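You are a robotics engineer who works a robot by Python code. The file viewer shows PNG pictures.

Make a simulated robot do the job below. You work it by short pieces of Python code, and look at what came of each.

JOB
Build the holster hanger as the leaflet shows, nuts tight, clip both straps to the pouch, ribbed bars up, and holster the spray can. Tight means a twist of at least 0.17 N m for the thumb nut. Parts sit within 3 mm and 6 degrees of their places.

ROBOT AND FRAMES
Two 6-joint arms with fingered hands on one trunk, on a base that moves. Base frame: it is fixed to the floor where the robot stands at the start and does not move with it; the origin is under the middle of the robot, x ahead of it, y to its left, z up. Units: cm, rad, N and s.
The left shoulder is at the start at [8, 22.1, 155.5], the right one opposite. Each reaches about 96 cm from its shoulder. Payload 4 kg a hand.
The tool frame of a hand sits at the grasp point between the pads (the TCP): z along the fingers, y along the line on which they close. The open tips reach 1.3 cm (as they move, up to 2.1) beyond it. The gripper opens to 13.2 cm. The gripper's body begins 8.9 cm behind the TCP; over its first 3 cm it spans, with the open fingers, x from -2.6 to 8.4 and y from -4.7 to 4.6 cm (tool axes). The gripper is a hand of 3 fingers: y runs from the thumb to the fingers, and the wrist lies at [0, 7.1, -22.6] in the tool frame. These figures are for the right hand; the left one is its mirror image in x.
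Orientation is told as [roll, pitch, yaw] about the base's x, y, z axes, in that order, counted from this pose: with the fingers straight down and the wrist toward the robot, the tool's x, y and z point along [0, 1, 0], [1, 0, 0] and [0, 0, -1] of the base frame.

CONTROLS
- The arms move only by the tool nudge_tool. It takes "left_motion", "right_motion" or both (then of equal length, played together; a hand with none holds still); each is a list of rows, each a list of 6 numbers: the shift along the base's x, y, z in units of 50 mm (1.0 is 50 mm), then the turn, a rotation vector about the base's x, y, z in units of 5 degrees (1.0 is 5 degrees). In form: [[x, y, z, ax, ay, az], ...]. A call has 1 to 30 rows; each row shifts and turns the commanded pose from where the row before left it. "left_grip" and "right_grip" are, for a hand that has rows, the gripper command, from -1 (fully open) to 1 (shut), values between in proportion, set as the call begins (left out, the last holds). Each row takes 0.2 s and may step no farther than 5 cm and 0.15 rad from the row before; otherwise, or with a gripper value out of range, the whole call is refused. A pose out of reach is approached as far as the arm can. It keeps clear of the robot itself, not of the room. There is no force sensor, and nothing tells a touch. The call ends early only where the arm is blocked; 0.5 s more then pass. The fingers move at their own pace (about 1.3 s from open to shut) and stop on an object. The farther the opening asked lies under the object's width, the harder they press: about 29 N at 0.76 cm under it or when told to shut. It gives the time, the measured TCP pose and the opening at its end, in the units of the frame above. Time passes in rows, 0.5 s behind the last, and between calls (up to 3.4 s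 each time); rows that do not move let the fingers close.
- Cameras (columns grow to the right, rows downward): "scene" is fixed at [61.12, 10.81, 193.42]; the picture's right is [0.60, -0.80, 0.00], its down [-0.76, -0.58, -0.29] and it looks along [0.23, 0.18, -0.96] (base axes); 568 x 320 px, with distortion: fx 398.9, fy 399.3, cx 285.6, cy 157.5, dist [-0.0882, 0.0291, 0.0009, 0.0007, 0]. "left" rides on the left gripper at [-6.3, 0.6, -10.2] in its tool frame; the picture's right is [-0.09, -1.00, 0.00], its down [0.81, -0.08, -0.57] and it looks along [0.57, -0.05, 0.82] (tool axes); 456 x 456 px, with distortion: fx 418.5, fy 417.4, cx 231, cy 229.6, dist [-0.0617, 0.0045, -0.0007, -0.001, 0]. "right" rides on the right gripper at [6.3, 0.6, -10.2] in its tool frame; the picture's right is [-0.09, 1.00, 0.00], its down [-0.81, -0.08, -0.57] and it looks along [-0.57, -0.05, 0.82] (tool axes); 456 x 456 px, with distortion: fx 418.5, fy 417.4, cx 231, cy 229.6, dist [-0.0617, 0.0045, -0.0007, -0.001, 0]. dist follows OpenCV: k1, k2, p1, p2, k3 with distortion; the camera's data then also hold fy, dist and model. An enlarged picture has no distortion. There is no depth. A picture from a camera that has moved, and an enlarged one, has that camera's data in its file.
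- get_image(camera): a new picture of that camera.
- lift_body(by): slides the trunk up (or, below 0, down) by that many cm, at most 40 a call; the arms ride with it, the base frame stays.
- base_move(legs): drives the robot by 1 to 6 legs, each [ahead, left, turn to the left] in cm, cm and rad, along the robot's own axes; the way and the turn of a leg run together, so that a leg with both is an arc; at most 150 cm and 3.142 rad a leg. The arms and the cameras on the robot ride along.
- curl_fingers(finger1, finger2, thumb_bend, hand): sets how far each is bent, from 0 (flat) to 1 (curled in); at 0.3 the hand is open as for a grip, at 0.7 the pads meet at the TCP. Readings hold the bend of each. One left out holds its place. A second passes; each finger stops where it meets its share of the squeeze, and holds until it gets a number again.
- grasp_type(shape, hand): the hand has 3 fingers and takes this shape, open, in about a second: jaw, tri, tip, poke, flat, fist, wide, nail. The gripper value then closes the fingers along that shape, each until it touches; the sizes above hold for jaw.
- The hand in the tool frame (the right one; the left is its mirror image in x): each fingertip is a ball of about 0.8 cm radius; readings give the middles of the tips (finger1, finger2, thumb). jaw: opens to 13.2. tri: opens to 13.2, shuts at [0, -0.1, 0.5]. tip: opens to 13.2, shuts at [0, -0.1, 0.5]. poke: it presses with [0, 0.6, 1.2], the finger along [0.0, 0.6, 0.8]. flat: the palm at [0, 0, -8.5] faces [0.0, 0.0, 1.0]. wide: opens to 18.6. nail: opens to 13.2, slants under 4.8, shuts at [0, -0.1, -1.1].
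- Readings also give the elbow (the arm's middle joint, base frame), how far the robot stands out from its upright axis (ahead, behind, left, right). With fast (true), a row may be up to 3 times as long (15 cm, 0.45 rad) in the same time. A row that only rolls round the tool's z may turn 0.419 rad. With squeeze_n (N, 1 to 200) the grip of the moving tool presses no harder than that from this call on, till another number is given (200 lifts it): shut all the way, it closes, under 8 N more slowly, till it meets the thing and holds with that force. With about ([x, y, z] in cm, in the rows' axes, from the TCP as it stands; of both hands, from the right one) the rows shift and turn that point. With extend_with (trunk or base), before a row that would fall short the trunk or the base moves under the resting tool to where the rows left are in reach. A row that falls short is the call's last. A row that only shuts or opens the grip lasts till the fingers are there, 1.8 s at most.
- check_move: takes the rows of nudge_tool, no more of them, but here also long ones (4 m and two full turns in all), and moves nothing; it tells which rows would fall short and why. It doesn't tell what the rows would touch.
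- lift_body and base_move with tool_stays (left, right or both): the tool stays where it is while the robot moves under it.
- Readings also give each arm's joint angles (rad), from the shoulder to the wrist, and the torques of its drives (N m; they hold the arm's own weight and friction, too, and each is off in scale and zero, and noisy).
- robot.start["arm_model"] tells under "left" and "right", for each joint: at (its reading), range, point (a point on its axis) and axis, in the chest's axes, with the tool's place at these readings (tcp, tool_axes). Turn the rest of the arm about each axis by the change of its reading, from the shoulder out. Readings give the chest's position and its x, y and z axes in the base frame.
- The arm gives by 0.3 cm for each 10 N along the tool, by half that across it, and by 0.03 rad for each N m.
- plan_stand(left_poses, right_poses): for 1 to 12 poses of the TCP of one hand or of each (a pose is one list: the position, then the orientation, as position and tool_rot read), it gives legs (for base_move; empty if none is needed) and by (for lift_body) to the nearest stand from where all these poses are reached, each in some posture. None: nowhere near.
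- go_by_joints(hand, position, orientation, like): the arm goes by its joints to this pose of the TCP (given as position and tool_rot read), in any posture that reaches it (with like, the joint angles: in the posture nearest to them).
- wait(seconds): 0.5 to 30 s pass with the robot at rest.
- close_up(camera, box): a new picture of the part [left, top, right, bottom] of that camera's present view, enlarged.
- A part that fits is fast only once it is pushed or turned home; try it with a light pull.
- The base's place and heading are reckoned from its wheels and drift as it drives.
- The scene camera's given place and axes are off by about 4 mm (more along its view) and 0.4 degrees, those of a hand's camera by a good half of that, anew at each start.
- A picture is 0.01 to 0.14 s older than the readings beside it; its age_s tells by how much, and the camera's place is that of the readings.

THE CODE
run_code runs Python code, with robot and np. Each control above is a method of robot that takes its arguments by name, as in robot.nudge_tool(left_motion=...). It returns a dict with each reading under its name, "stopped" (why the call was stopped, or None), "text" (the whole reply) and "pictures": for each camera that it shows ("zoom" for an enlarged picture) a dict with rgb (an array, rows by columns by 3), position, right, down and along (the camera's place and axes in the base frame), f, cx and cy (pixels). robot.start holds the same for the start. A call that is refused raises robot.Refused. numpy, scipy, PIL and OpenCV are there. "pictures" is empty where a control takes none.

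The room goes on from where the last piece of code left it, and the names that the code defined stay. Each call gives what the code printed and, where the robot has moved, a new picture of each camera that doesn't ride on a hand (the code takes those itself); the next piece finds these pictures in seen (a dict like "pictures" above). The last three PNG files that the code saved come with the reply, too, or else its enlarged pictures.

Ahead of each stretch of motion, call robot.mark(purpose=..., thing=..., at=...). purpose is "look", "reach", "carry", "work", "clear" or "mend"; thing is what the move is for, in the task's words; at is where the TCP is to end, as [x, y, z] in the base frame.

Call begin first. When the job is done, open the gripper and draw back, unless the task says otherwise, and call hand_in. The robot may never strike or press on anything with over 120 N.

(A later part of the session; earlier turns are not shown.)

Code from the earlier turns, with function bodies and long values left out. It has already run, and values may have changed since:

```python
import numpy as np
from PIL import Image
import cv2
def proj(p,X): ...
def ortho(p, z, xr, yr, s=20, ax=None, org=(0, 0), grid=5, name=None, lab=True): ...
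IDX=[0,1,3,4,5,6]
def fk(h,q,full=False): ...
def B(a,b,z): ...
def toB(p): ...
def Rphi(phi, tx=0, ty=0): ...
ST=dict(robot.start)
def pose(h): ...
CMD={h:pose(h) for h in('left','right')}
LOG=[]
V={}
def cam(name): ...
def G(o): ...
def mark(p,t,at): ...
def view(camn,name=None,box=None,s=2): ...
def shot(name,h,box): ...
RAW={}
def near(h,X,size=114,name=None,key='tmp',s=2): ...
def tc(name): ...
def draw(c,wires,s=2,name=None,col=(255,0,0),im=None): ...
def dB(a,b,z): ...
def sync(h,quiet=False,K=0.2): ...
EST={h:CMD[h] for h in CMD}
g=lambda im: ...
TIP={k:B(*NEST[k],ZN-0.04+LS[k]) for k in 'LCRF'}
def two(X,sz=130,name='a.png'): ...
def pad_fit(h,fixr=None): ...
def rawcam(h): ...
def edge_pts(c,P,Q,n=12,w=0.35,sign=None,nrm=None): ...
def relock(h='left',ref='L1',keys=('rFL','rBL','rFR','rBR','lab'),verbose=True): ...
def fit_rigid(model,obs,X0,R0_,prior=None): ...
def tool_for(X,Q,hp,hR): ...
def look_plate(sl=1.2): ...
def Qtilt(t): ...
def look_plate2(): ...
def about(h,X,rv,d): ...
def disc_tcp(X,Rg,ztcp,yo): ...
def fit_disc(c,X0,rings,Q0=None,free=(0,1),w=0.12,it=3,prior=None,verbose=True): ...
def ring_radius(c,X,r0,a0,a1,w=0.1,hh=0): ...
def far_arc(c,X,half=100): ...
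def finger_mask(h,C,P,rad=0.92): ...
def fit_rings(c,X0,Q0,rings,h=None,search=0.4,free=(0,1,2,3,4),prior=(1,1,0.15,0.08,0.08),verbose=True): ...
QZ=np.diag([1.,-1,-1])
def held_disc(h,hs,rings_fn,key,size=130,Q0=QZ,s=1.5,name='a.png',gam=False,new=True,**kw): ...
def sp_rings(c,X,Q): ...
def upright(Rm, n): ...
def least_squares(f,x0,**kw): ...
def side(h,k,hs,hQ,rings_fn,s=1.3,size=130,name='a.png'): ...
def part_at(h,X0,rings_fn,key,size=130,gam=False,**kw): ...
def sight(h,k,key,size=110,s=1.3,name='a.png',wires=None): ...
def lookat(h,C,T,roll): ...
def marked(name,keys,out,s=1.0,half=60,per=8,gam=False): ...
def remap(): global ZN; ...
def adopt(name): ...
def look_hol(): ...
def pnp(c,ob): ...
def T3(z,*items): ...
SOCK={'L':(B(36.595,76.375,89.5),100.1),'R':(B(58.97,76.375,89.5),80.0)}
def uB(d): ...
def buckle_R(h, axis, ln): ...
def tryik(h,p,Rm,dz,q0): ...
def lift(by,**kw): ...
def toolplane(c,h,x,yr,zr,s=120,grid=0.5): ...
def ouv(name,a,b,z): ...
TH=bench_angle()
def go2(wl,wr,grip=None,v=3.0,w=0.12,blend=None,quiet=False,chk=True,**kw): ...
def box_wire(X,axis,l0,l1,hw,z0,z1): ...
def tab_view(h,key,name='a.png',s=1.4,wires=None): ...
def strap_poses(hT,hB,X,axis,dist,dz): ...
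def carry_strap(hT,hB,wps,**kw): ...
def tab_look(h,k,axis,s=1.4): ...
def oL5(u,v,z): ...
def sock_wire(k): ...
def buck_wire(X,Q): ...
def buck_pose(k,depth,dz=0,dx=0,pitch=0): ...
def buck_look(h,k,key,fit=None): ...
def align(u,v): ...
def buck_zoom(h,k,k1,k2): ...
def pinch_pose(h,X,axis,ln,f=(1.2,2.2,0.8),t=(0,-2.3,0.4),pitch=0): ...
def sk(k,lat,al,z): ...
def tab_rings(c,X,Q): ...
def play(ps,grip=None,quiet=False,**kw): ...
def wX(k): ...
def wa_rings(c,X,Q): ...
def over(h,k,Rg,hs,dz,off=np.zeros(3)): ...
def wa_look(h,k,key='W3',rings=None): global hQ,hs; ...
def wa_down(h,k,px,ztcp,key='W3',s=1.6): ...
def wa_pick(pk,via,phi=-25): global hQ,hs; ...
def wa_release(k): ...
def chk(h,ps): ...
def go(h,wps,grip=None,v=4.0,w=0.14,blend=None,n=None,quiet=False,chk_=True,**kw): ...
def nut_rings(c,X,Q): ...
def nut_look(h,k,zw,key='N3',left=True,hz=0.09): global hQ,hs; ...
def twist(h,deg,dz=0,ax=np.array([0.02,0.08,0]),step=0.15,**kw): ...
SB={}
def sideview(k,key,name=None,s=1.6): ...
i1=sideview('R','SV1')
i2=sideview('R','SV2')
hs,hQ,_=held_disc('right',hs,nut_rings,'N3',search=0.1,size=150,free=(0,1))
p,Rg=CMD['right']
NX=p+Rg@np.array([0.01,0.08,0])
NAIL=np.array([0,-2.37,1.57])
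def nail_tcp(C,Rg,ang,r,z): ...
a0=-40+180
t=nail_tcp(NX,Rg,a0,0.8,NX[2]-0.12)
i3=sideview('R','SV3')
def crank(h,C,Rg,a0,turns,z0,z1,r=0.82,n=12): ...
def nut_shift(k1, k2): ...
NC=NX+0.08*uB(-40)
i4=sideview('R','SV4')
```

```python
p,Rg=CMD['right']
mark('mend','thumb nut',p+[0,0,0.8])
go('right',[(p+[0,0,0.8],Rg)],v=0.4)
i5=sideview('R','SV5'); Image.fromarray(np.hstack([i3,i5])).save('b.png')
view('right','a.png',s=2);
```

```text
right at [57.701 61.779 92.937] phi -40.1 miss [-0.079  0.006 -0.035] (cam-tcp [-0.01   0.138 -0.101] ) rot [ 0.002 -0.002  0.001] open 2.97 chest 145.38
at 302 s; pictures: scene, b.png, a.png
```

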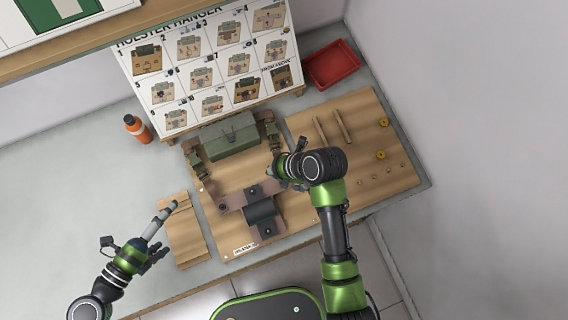

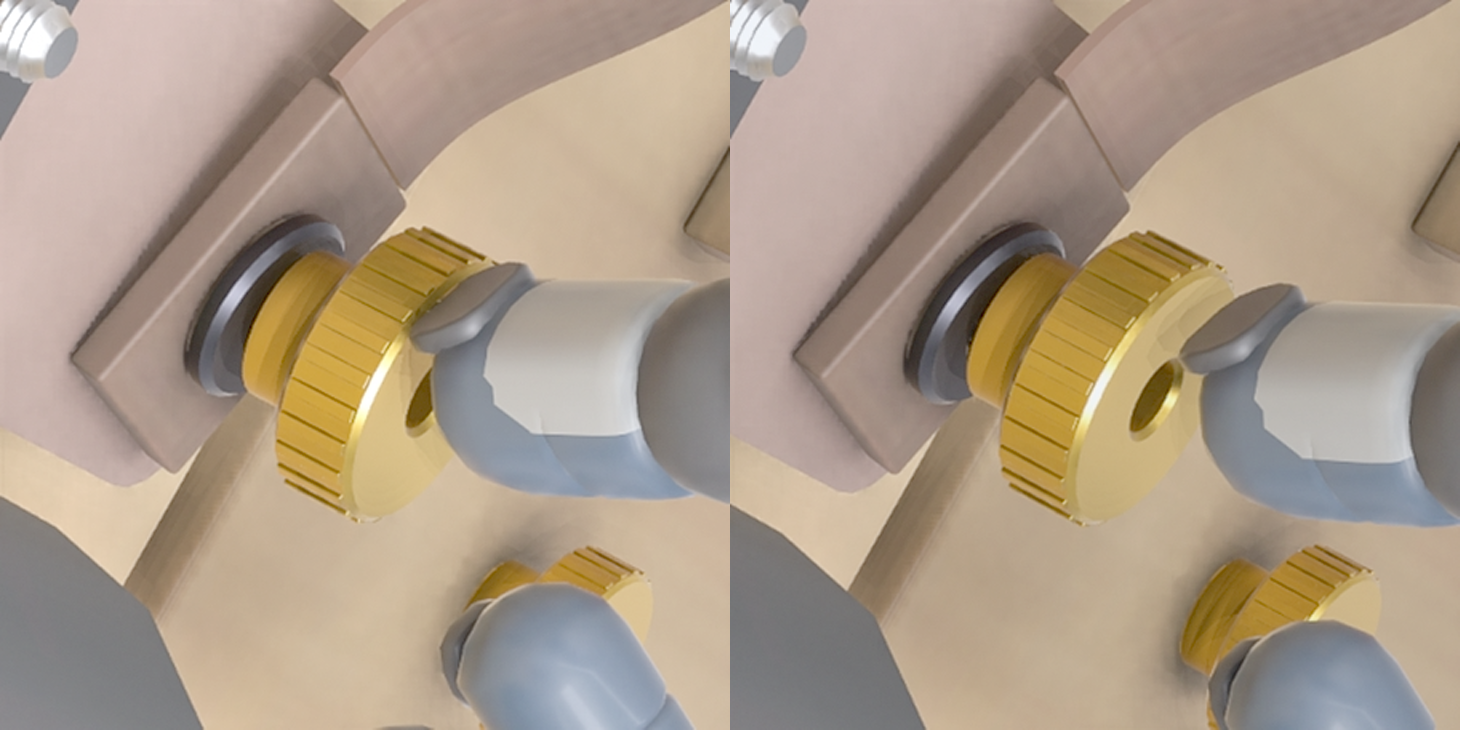

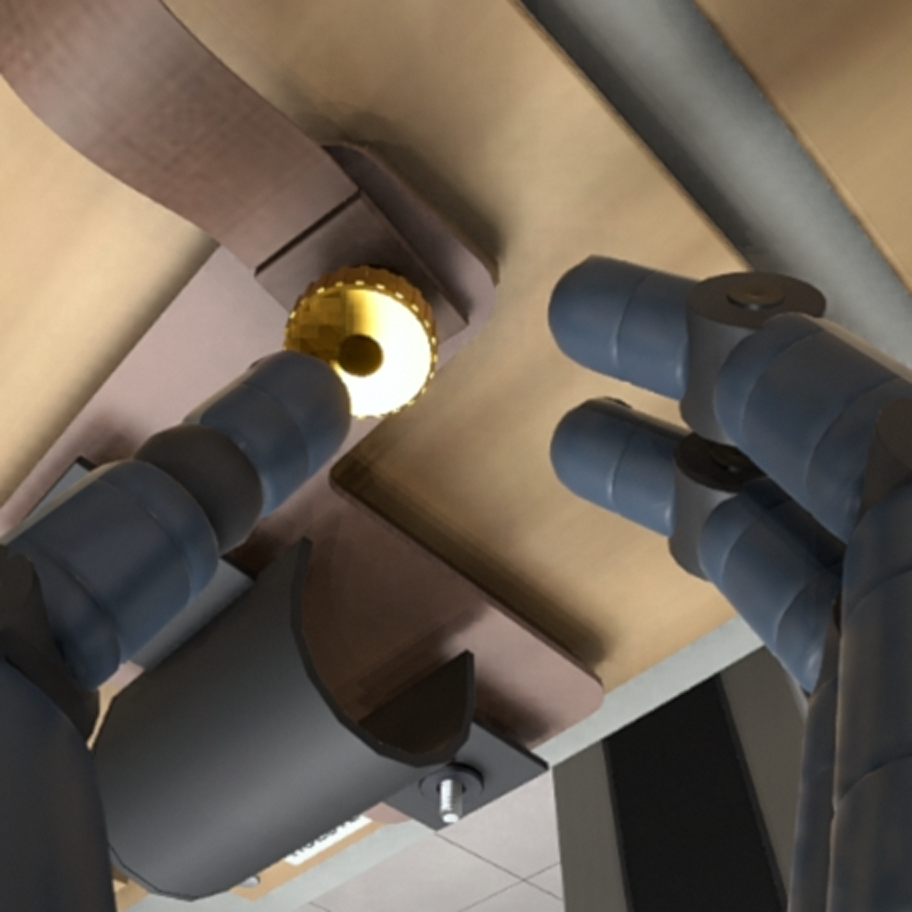

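```python
AX=np.array([0.01,0.09,0])
def nut_pose(C,phi,z): Rg=Rphi(phi); t=C-Rg@AX; t[2]=z; return t,Rg
def roll_rows(C,f0,f1,z0,z1,step=17):
    n=int(np.ceil(abs(f1-f0)/step)); u=np.linspace(0,1,n+1)[1:]
    return [nut_pose(C,f0+(f1-f0)*x,z0+(z1-z0)*x) for x in u]
def stroke(h,C,f0,f1,z,sq=9,o=1.3,dz=-0.03,step=16):
    ps=[nut_pose(C,f0,z)]+roll_rows(C,f0,f1,z,z+dz,step)
    play({h:ps},{h:G(o)},quiet=True,fast=True,squeeze_n=sq)
    return dict(tq=ST[h+'_joint torques'],op=ST[h+'_opening'],miss=toB(pose(h)[0]-CMD[h][0]).round(2),tips=ST[h+'_fingertips'])
def back(h,C,f1,f0,z0,z1,o=2.7,step=19):
    ps=roll_rows(C,f1,f0,z0,z1,step)
    play({h:[CMD[h]]+ps},{h:G(o)},quiet=True,fast=True)
NC=B(56.50,62.81,90.8)
p,Rg=CMD['right']; t,Rn=nut_pose(NC,8,91.28)
mark('work','thumb nut',t)
go('right',[(t+[0,0,1.7],Rphi(-10),1.0),(t+[0,0,1.2],Rn,1.0),(t,Rn,0.7)],blend=0.8)
near('right',NC,150,key='N6'); Image.fromarray(cv2.resize(V['N6']['rgb'],None,fx=1.4,fy=1.4)).save('a.png')
print(stroke('right',NC,8,-84,91.28)); sync('right',K=0)
i6=sideview('R','SV6'); Image.fromarray(np.hstack([i5,i6])).save('b.png')
near('right',NC,150,key='N7'); Image.fromarray(cv2.resize(np.hstack([V['N6']['rgb'],V['N7']['rgb']]),None,fx=1.4,fy=1.4)).save('a.png')
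```

```text
sim right rows 9 worst 0.01 margin 0.03 jump 0.11 q [ 0.023  0.244  0.     1.548  0.713 -1.962  1.452]
right at [56.42  62.803 91.264] phi 7.7 miss [ 0.036  0.078 -0.08 ] (cam-tcp [-0.012  0.028 -0.18 ] ) rot [-0.003  0.    -0.004] open 2.86 chest 145.38
{'tq': [-2.62, 9.57, -0.29, 9.72, 0.03, 0.7, 0.46], 'op': 1.83, 'miss': array([ 0.04, -0.1 , -0.02]), 'tips': [[1.17, 1.63, 0.52], [-1.12, 1.61, 0.52], [0.14, -1.65, 0.28]]}
right at [56.481 62.898 91.25 ] phi -84.2 miss [-0.012 -0.019 -0.02 ] (cam-tcp [-0.102  0.165  0.   ] ) rot [ 0.002 -0.005 -0.003] open 1.83 chest 145.38
at 307 s; pictures: scene, b.png, a.png
```

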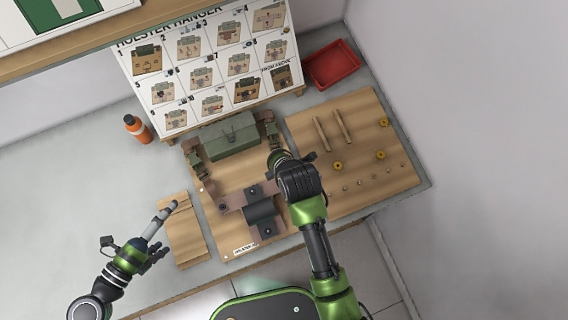

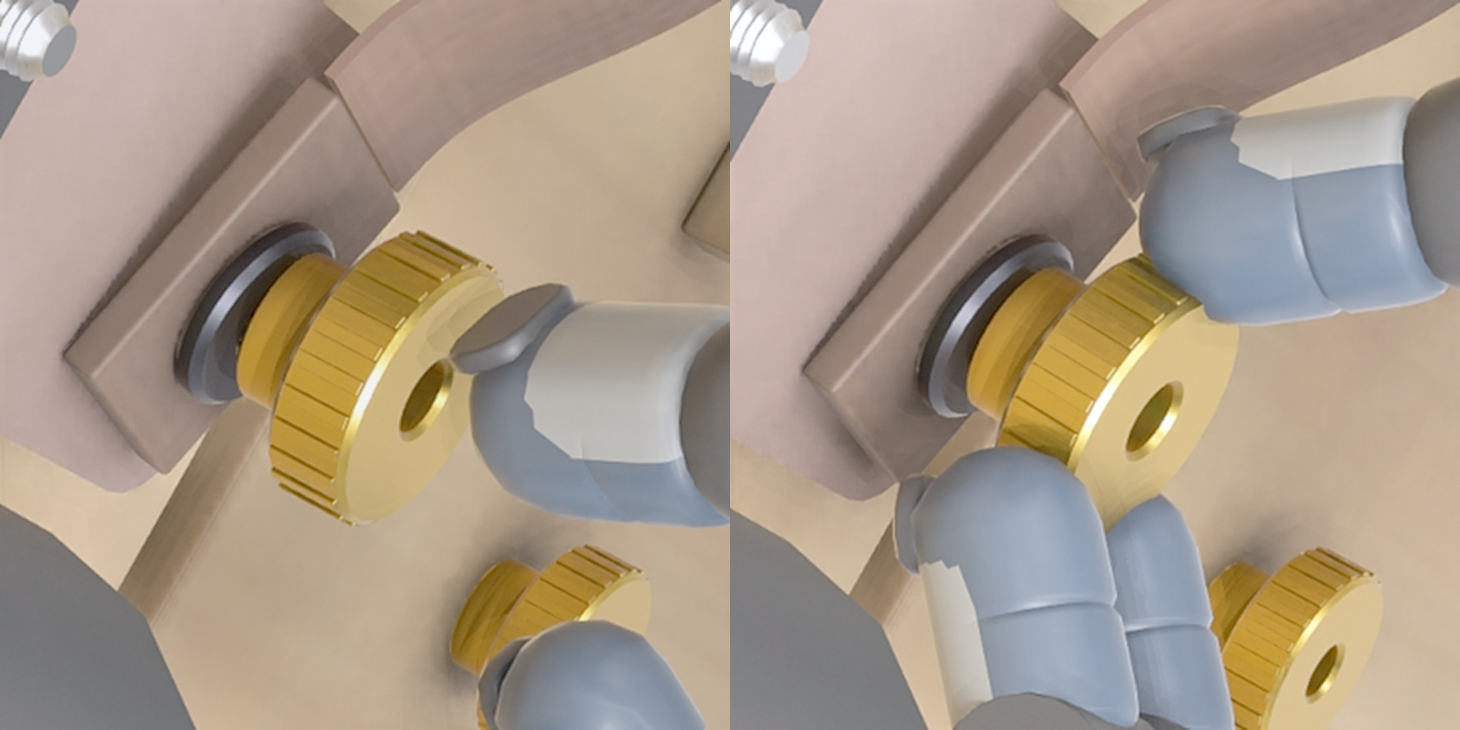

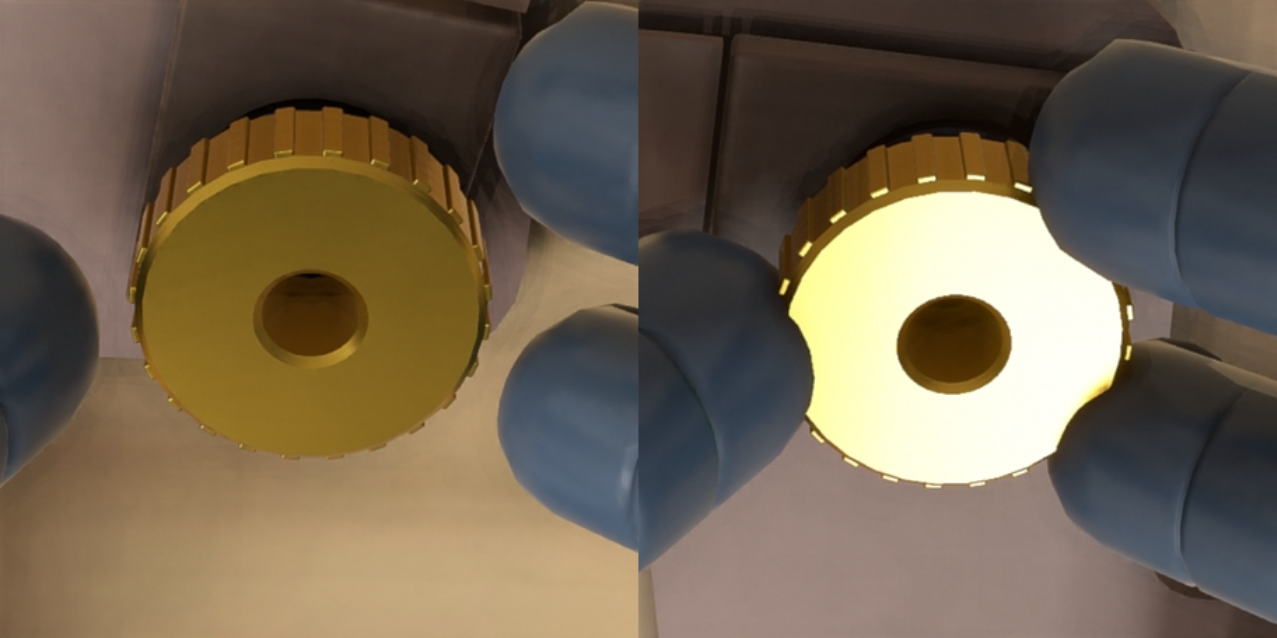

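```python
YO={'d':dB(0,0.13,0),'f0':8,'f1':-84}
def nut_pose(C,phi,z):
    Rg=Rphi(phi); t=C-Rg@AX+YO['d']*np.clip((phi-YO['f0'])/(YO['f1']-YO['f0']),0,1); t[2]=z; return t,Rg
z=91.25; ims=[]
for i in range(4):
    back('right',NC,-84,8,z,z-0.02); z-=0.02
    print(stroke('right',NC,8,-84,z,dz=-0.02)); z-=0.02
    if i in(0,3): ims.append(sideview('R','SV%d'%(7+i)))
sync('right',K=0)
Image.fromarray(np.hstack(ims)).save('b.png')
near('right',NC,150,key='N7'); Image.fromarray(cv2.resize(V['N7']['rgb'],None,fx=1.4,fy=1.4)).save('a.png')
```

```text
{'tq': [-1.88, 10.62, -0.07, 10.74, 0.09, 0.99, 0.48], 'op': 1.91, 'miss': array([-0.08, -0.08,  0.08]), 'tips': [[1.27, 1.64, 0.44], [-1.23, 1.61, 0.43], [0.01, -1.63, 0.35]]}
{'tq': [-1.57, 10.36, -0.42, 10.39, 0.18, 0.83, 0.51], 'op': 1.77, 'miss': array([-0.01, -0.25,  0.1 ]), 'tips': [[1.21, 1.58, 0.56], [-1.24, 1.5, 0.49], [0.0, -1.65, 0.42]]}
{'tq': [-1.66, 10.72, 0.35, 10.37, 0.08, 0.79, 0.48], 'op': 1.81, 'miss': array([ 0.12, -0.01,  0.13]), 'tips': [[1.22, 1.59, 0.47], [-1.22, 1.64, 0.42], [0.01, -1.64, 0.39]]}
{'tq': [-1.54, 10.32, 0.54, 10.33, -0.03, 0.7, 0.38], 'op': 1.96, 'miss': array([-0.05,  0.01,  0.25]), 'tips': [[1.2, 1.71, 0.52], [-1.23, 1.55, 0.42], [-0.04, -1.69, 0.31]]}
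right at [56.481 63.028 91.09 ] phi -84.1 miss [0.083 0.063 0.155] (cam-tcp [ 0.259  0.115 -0.19 ] ) rot [ 0.004  0.    -0.002] open 1.96 chest 145.29
at 327 s; pictures: scene, b.png, a.png
```

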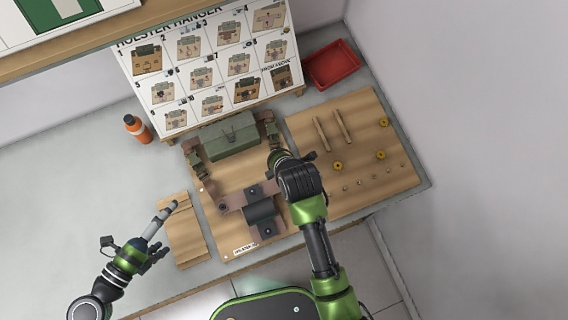

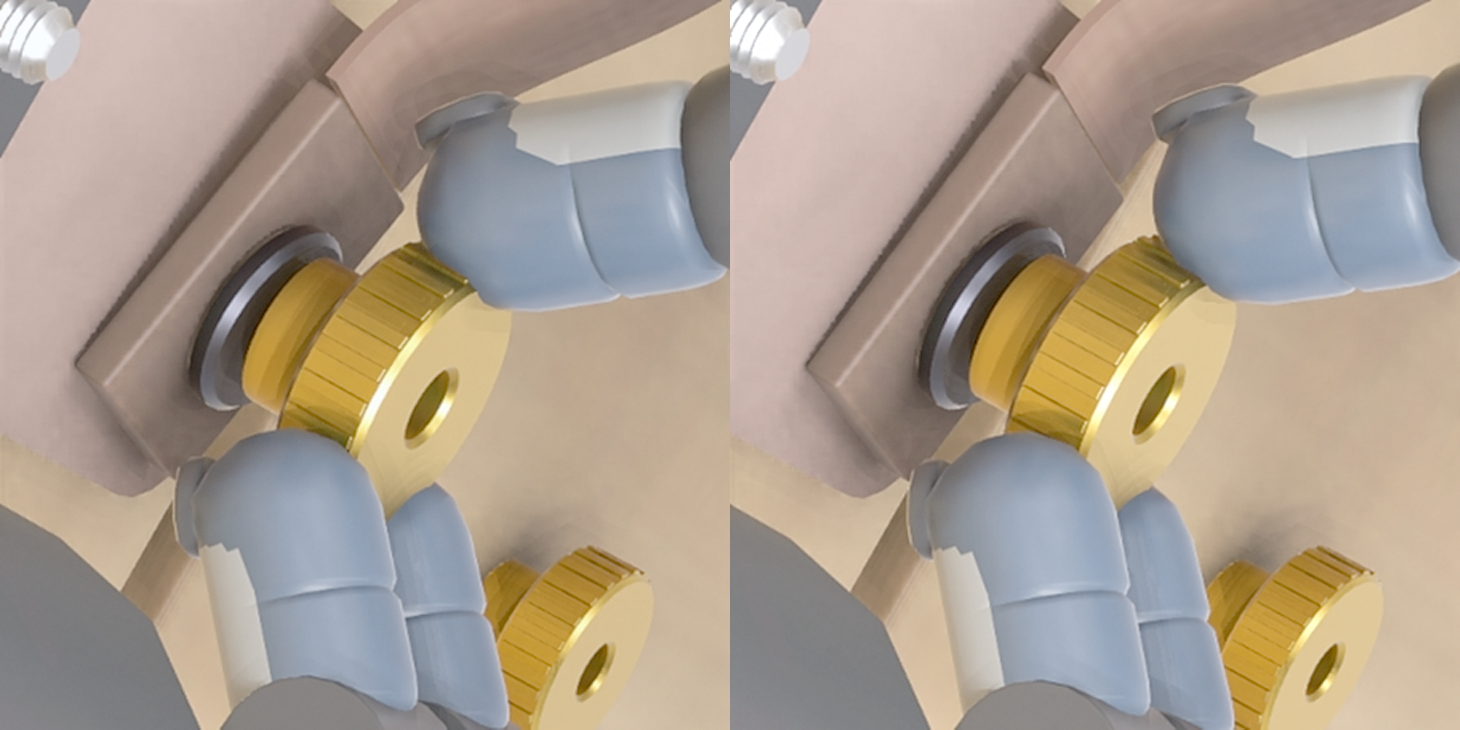

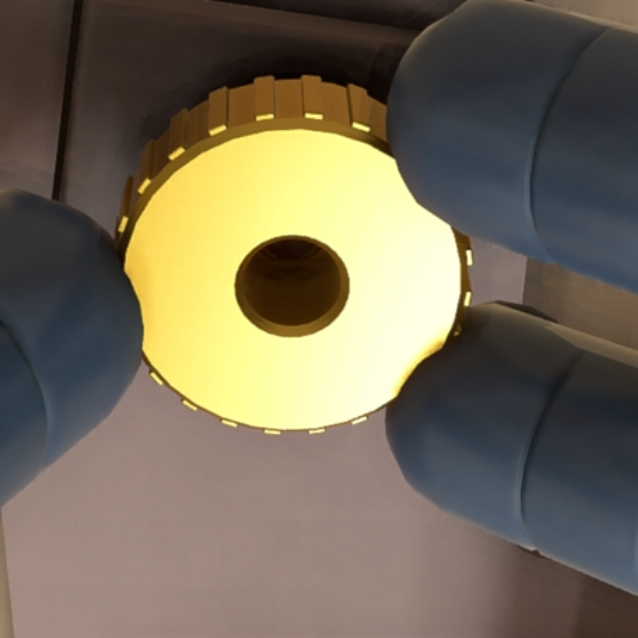

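```python
t0=ST['time_s']
back('right',NC,-84,-45,z,z-0.02); z-=0.02; print(ST['time_s']-t0); sync('right',K=0)
i7=sideview('R','SV11'); Image.fromarray(np.hstack([i5,i7])).save('b.png')
Xw,im=part_at('right',NC-[0,0,0.12],nut_rings,'N7',size=150,search=0.3); print(toB(Xw)); Image.fromarray(im).save('a.png')
```

```text
2.0
right at [56.429 62.941 91.07 ] phi -44.8 miss [-0.034  0.142  0.142] (cam-tcp [-0.032  0.101  0.044] ) rot [ 0.001 -0.006  0.004] open 2.69 chest 145.29
rings shift [-0.022  0.026 -0.12 ] tilt [0. 0.] n 143 inl 1.00 [-0.001, -0.001, 0.004]
part off map by [-0.031  0.012 -0.12 ]
[56.469 62.822 90.56 ]
at 329 s; pictures: scene, b.png, a.png
```

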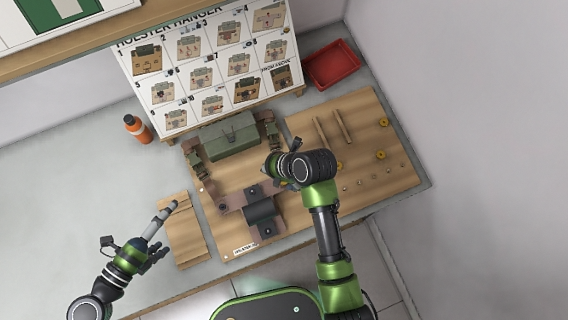

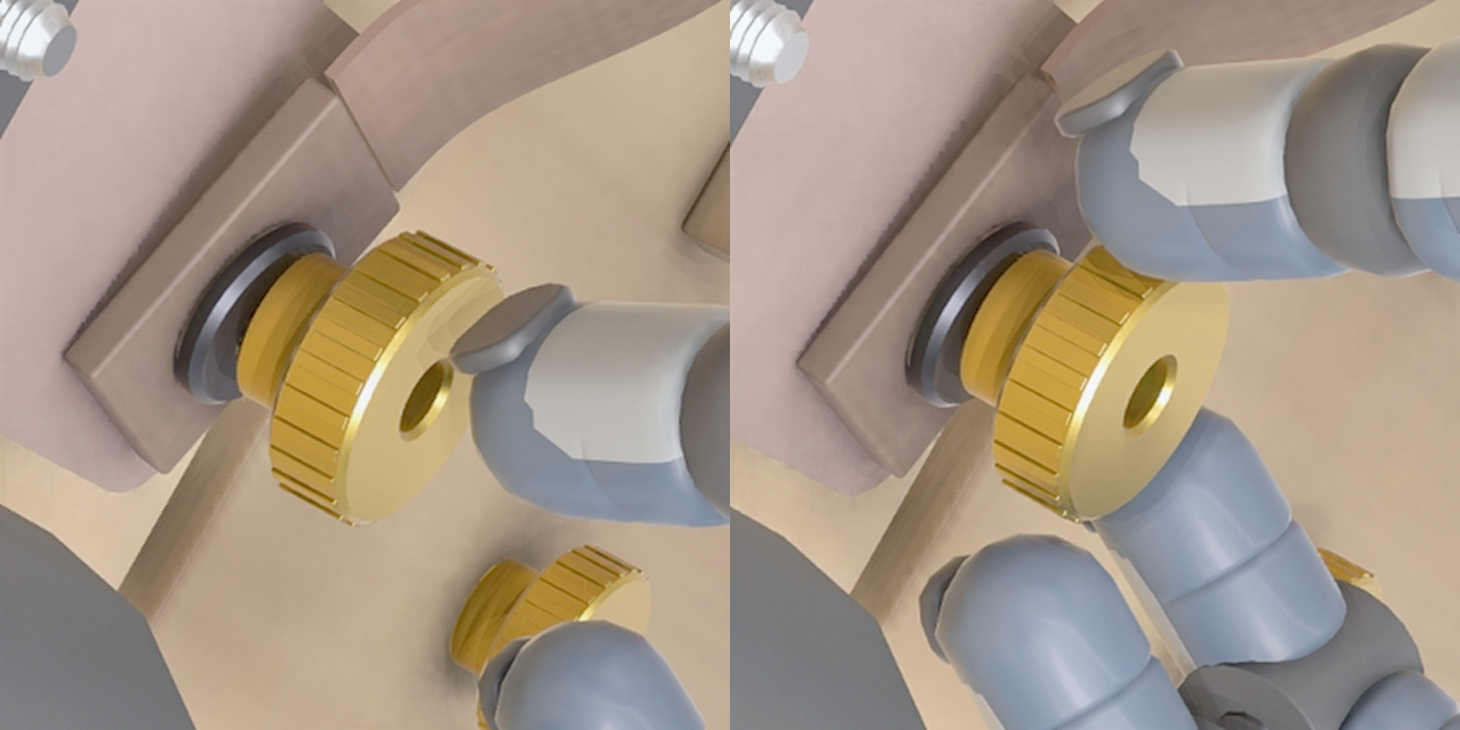

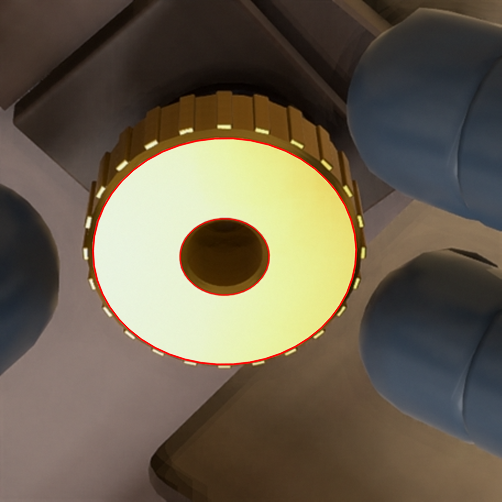

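```python
def stroke(h,C,f0,f1,z,sq=9,o=1.3,dz=-0.1,step=16):
    ps=[nut_pose(C,f0-1.5,z)]+roll_rows(C,f0-1.5,f1,z,z+dz,step)
    play({h:ps},{h:G(o)},quiet=True,fast=True,squeeze_n=sq)
    return 't %.1f tq %s op %.2f miss %s'%(ST['time_s'],ST[h+'_joint torques'][3:],ST[h+'_opening'],toB(pose(h)[0]-CMD[h][0]).round(2))
def back(h,C,f1,f0,z0,z1,o=2.7,step=19):
    ps=[nut_pose(C,f1+1.5,z0+0.03)]+roll_rows(C,f1+1.5,f0,z0+0.03,z1,step)
    play({h:ps},{h:G(o)},quiet=True,fast=True)
YO['d']=dB(0,0.16,0)
z=91.08
play({'right':roll_rows(NC,-45,8,91.07,z,19)},quiet=True,fast=True)
for i in range(7):
    if i: back('right',NC,-84,8,z-0.1+0.027,z)
    print(stroke('right',NC,8,-84,z)); z-=0.027
    if ST['right_joint torques'][6]>0.62 or ST['right_joint torques'][6]<0.3: break
sync('right',K=0)
i7=sideview('R','SV12'); near('right',NC,150,key='N7'); Image.fromarray(np.hstack([i7,cv2.resize(V['N7']['rgb'],i7.shape[:2])])).save('b.png')
```

```text
t 332.4 tq [9.68, 0.03, 0.97, 0.46] op 1.80 miss [-0.06  0.07  0.11]
t 336.3 tq [9.33, 0.12, 1.08, 0.49] op 1.96 miss [0.08 0.04 0.14]
t 340.0 tq [9.46, 0.12, 1.06, 0.5] op 1.87 miss [ 0.03 -0.   -0.03]
t 343.7 tq [9.57, 0.13, 0.55, 0.49] op 1.87 miss [0.07 0.04 0.09]
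t 347.5 tq [9.98, 0.24, 0.9, 0.58] op 1.80 miss [0.04 0.03 0.13]
t 351.4 tq [9.77, 0.03, 1.46, 0.39] op 1.76 miss [0.01 0.02 0.14]
t 355.2 tq [9.55, -0.01, 0.94, 0.37] op 1.88 miss [-0.05  0.15  0.09]
right at [56.481 63.058 90.818] phi -83.8 miss [0.055 0.145 0.05 ] (cam-tcp [ 0.22  -0.019 -0.085] ) rot [ 0.002 -0.003  0.003] open 1.88 chest 145.39
at 355 s; pictures: scene, b.png
```

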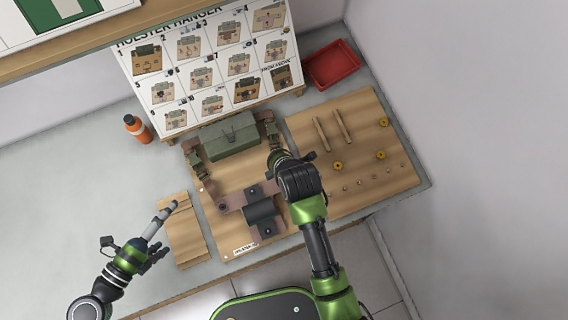

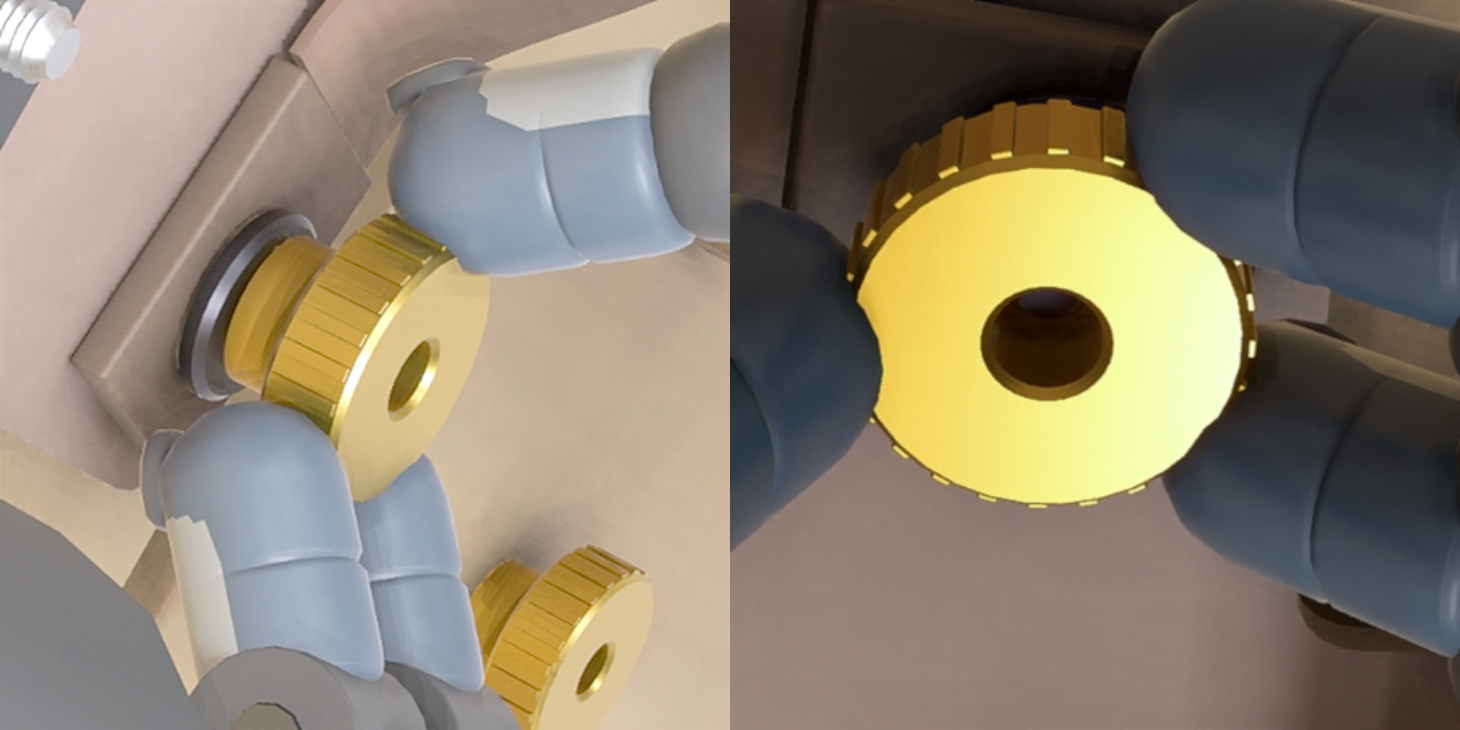

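```python
def tab_yaw(k,key='TY',h='right',size=260,zt=88.82):
    ax=SOCK[k][1]; Xh=TIP[k].copy(); Xh[2]=zt; W=box_wire(Xh,ax,-1.4,1.8,1.22,0,0)
    near(h,Xh,size,key=key); c=cam(key); c['rgb']=g(g(c['rgb'])); i1=draw(c,W,s=1.7)
    c=cam(lastside); c['rgb']=g(c['rgb']); xb=toB(Xh)
    i2=ortho(c,zt,(xb[0]-3,xb[0]+3),(xb[1]-3,xb[1]+3),s=i1.shape[0]/6,ax=TH,grid=1)
    Image.fromarray(np.hstack([i1,cv2.resize(i2,i1.shape[:2])])).save('a.png')
lastside='SV12'; tab_yaw('R')
```

```text
at 355 s; pictures: a.png
```

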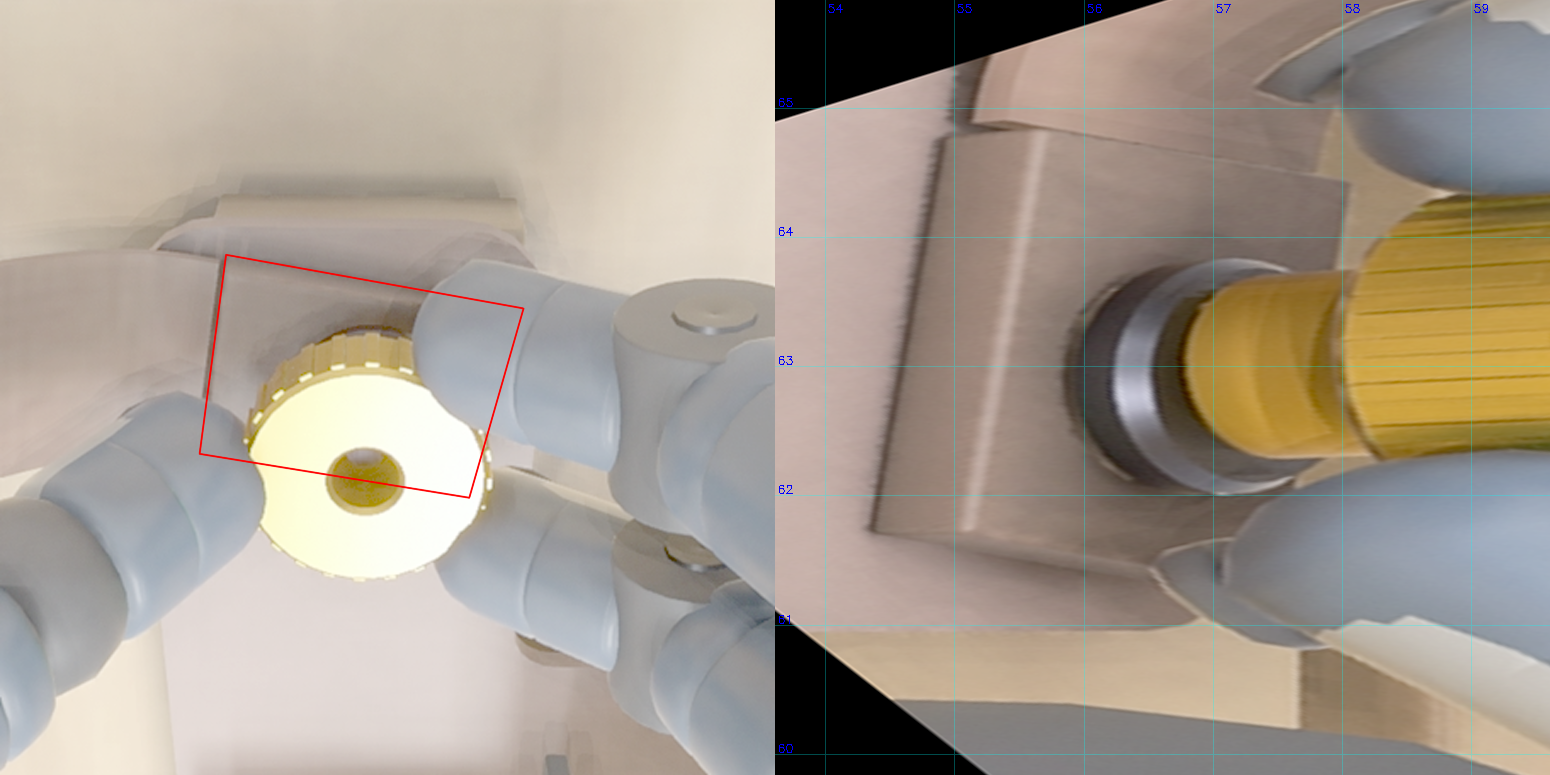

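```python
def ribs(h,key='RB',hz=None):
    p,Rm=CMD[h]; sync(h,True,K=0); p,Rm=EST[h]; hz=0.4 if hz is None else hz
    h0=np.array([0.0,0.09,hz]); near(h,p+Rm@h0,150,key=key); c=tc(key)
    X,Q=fit_rings(c,h0,QZ,nut_rings(c,h0,QZ),h=h,free=(0,1,2),search=0.3,verbose=False)
    d=c['position']-X; a0=np.arctan2(d[1],d[0]); an=a0+np.radians(np.arange(-37.5,22.5,0.25)); gray=c['rgb'].astype(np.float32).sum(-1)
    P=X+np.c_[1.255*np.cos(an),1.255*np.sin(an),0*an+0.055]; uv=proj(c,P).astype(np.float32)
    I=cv2.remap(gray,uv[None,:,0],uv[None,:,1],cv2.INTER_LINEAR)[0]; I=I-np.polyval(np.polyfit(an,I,2),an)
    F=(I*np.exp(24j*an)).sum(); return round(float(np.degrees(np.angle(F))/24),1),round(float(abs(F)/np.abs(I).sum()),2),X.round(2)
for i in range(4):
    back('right',NC,-84,8,z-0.1+0.027,z); r0=ribs('right')
    s_=stroke('right',NC,8,-84,z); z-=0.027; r1=ribs('right'); print(s_,r0,r1)
    if abs((r1[0]-r0[0]+7.5)%15-7.5)>3.5 or ST['right_joint torques'][6]>0.62 or ST['right_joint torques'][6]<0.3: break
i7=sideview('R','SV12'); Image.fromarray(np.hstack([i7,cv2.resize(V['RB']['rgb'],i7.shape[:2])])).save('b.png')
```

```text
t 359.1 tq [10.08, -0.03, 1.23, 0.31] op 1.86 miss [ 0.07  0.01 -0.01] (1.6, 0.22, array([-0.05,  0.05,  0.31])) (1.5, 0.64, array([0.03, 0.25, 0.14]))
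t 362.8 tq [10.17, 0.89, 1.5, 0.61] op 1.84 miss [0.11 0.04 0.04] (-2.3, 0.15, array([-0.08,  0.01,  0.26])) (-4.7, 0.66, array([-0.3 ,  0.12,  0.33]))
t 366.5 tq [10.22, 0.02, 1.25, 0.31] op 1.81 miss [0.02 0.15 0.03] (5.4, 0.27, array([-0.05,  0.03,  0.23])) (-2.1, 0.65, array([-0.07,  0.24,  0.18]))
at 367 s; pictures: scene, b.png
```

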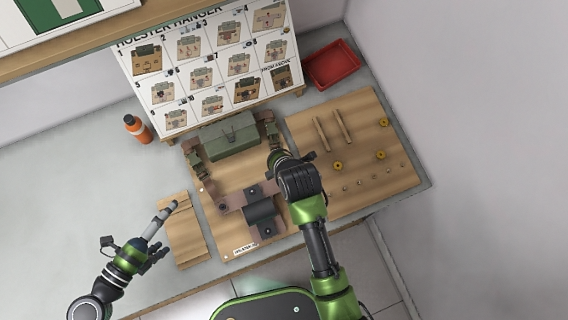

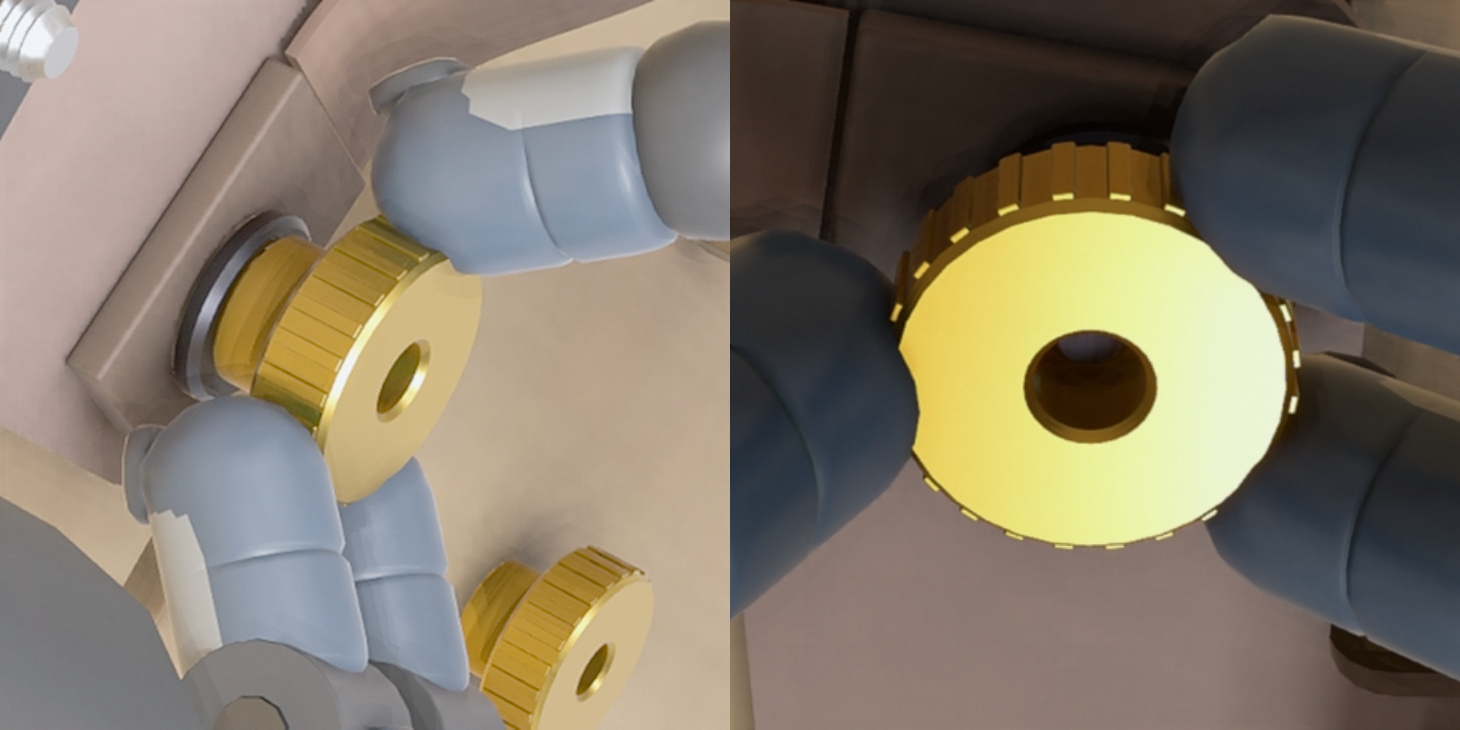

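```python
for i in range(3):
    r=robot.get_image(camera='right'); print([k for k in r if k!='pictures'][:40], r.get('right_joint torques'))
q=np.array(ST['right_joint angles']); x,Rx,P,A=fk('right',q,True)
for i in range(6): print(i,'axis(tool)',Rx.T@A[i],'lever',Rx.T@np.cross(A[i],x-P[i]))
import re
for t in LOG[-26:]:
    d=dict(l.split(': ',1) for l in t.split('\n') if ': ' in l); print(d['time_s'],d['right_tool_rot'],d['right_opening'],d['right_joint torques'])
```

```text
['stopped', 'text', 'taken'] None
['stopped', 'text', 'taken'] None
['stopped', 'text', 'taken'] None
0 axis(tool) [-0.002  0.004  1.   ] lever [44.317  7.418  0.075]
1 axis(tool) [0.981 0.195 0.002] lever [ 10.731 -53.735 -44.698]
2 axis(tool) [0.981 0.195 0.002] lever [  3.428 -16.946 -40.939]
3 axis(tool) [ 0.188 -0.947 -0.261] lever [-23.206  -4.244  -1.335]
4 axis(tool) [0.979 0.158 0.132] lever [  4.501 -22.077  -6.924]
5 axis(tool) [-0.    -0.643  0.766] lever [-9.087 -0.002 -0.002]
317.2 [0.004, 0.001, -1.974] 1.77 [-1.57, 10.36, -0.42, 10.39, 0.18, 0.83, 0.51]
319.6 [0.006, -0.003, -0.362] 2.77 [-1.9, 14.39, -0.29, 8.85, 0.61, -0.05, 0.44]
322.2 [0.003, -0.002, -1.972] 1.81 [-1.66, 10.72, 0.35, 10.37, 0.08, 0.79, 0.48]
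324.6 [0.002, 0.005, -0.362] 2.7 [-1.09, 14.48, -0.08, 8.55, 0.72, -0.06, 0.54]
327.3 [0.0, 0.005, -1.973] 1.96 [-1.54, 10.32, 0.54, 10.33, -0.03, 0.7, 0.38]
329.3 [0.006, -0.004, -1.286] 2.69 [-1.15, 12.2, 0.01, 9.06, 0.66, 0.41, 0.38]
330.4 [0.002, 0.003, -0.365] 2.69 [-1.82, 14.66, 0.43, 8.59, 0.61, -0.08, 0.55]
332.4 [0.002, 0.003, -1.973] 1.8 [-1.96, 9.81, -0.34, 9.68, 0.03, 0.97, 0.46]
334.2 [0.0, 0.0, -0.364] 2.78 [-2.07, 14.27, 0.04, 9.24, 0.62, 0.01, 0.5]
336.3 [-0.001, 0.001, -1.969] 1.96 [-1.89, 11.42, 0.63, 9.33, 0.12, 1.08, 0.49]
338.1 [-0.001, -0.001, -0.362] 2.75 [-1.86, 14.32, -0.08, 8.76, 0.62, 0.02, 0.44]
340.0 [-0.001, 0.003, -1.97] 1.87 [-1.47, 11.72, -0.3, 9.46, 0.12, 1.06, 0.5]
341.7 [0.003, 0.004, -0.362] 2.78 [-1.13, 14.76, 0.56, 8.02, 0.63, 0.06, 0.41]
343.7 [0.006, 0.0, -1.972] 1.87 [-1.45, 9.94, 0.5, 9.57, 0.13, 0.55, 0.49]
345.6 [0.004, 0.002, -0.359] 2.79 [-1.44, 14.68, 0.22, 8.41, 0.78, -0.05, 0.51]
347.5 [0.004, 0.002, -1.967] 1.8 [-1.95, 11.5, 0.74, 9.98, 0.24, 0.9, 0.58]
349.4 [0.003, 0.004, -0.358] 2.64 [-1.07, 14.71, 0.09, 7.97, 0.75, -0.05, 0.45]
351.4 [0.003, 0.001, -1.966] 1.76 [-1.67, 11.3, 0.6, 9.77, 0.03, 1.46, 0.39]
353.3 [0.002, 0.003, -0.359] 2.71 [-1.11, 14.6, 0.33, 8.26, 0.7, 0.04, 0.56]
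355.2 [0.004, 0.001, -1.967] 1.88 [-1.9, 11.16, -0.34, 9.55, -0.01, 0.94, 0.37]
357.1 [0.0, 0.0, -0.358] 2.74 [-1.49, 13.81, -0.38, 8.88, 0.76, -0.03, 0.37]
359.1 [0.005, -0.005, -1.969] 1.86 [-1.33, 11.27, 0.08, 10.08, -0.03, 1.23, 0.31]
360.9 [0.002, -0.001, -0.363] 2.88 [-1.92, 14.52, 0.25, 8.87, 0.5, -0.05, 0.36]
362.8 [0.004, -0.002, -1.969] 1.84 [-2.4, 12.04, 0.09, 10.17, 0.89, 1.5, 0.61]
364.5 [0.004, 0.003, -0.361] 2.63 [-1.72, 14.86, 0.21, 8.95, 0.62, -0.04, 0.47]
366.5 [0.002, 0.003, -1.968] 1.81 [-1.3, 11.93, 0.59, 10.22, 0.02, 1.25, 0.31]
at 367 s; pictures: none, as the robot has not moved
```

```python
def twist_est(h,base):
    q=np.array(ST[h+'_joint angles']); x,Rx,P,A=fk(h,q,True); d=np.array(ST[h+'_joint torques'])[IDX]-np.array(base)[IDX]
    J=np.c_[np.cross(A,x-P)/100,A]@np.block([[Rx,np.zeros((3,3))],[np.zeros((3,3)),Rx]]); sg=np.array([0.45,0.45,0.35,0.09,0.09,0.07]); pr=np.array([6,6,6,0.08,0.08,1.0])
    w=np.linalg.lstsq(np.r_[J/sg[:,None],np.diag(1/pr)],np.r_[d/sg,np.zeros(6)],rcond=None)[0]; return w.round(2)
zt=90.64
back('right',NC,-84,8,z-0.1+0.027,zt)
play({'right':[CMD['right']]},{'right':G(0.9)},quiet=True,squeeze_n=22); print(ST['right_opening'],ST['right_fingertips'],ST['right_joint torques'])
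play({'right':roll_rows(NC,8,-76,zt,zt-0.06,11)},quiet=True,fast=True); print(ST['right_opening'],ST['right_fingertips'],ST['right_joint torques'])
i1=sideview('R','SV13'); r0=ribs('right','RB0',0.15)
play({'right':roll_rows(NC,-76,-83,zt-0.06,zt-0.06,8)},quiet=True); print(ST['right_opening'],ST['right_fingertips'],ST['right_joint torques'])
i2=sideview('R','SV14'); r1=ribs('right','RB1',0.15); print(r0,r1)
print(twist_est('right',[-1.7,10.8,0,9.9,0.1,0.85,0.48]))
Image.fromarray(np.hstack([i1,i2])).save('b.png'); Image.fromarray(cv2.resize(np.hstack([V['RB0']['rgb'],V['RB1']['rgb']]),None,fx=1.5,fy=1.5)).save('a.png')
```

```text
1.78 [[1.15, 1.29, 0.39], [-1.14, 1.72, 0.49], [-0.08, -1.59, 0.3]] [-1.3, 14.14, 0.23, 9.91, 0.4, -0.26, 0.55]
1.7 [[1.2, 1.19, 0.45], [-1.14, 1.72, 0.49], [-0.08, -1.59, 0.3]] [-2.52, 11.4, 0.63, 9.07, 1.09, 1.02, 0.76]
1.7 [[1.2, 1.19, 0.45], [-1.14, 1.72, 0.49], [-0.08, -1.59, 0.3]] [-3.14, 11.63, 0.16, 10.45, 0.97, 1.2, 0.78]
(6.5, 0.66, array([-0.28,  0.17, -0.  ])) (6.4, 0.66, array([-0.27,  0.17, -0.  ]))
[-3.22 -2.01 -0.61  0.01 -0.01  0.01]
at 373 s; pictures: scene, b.png, a.png
```

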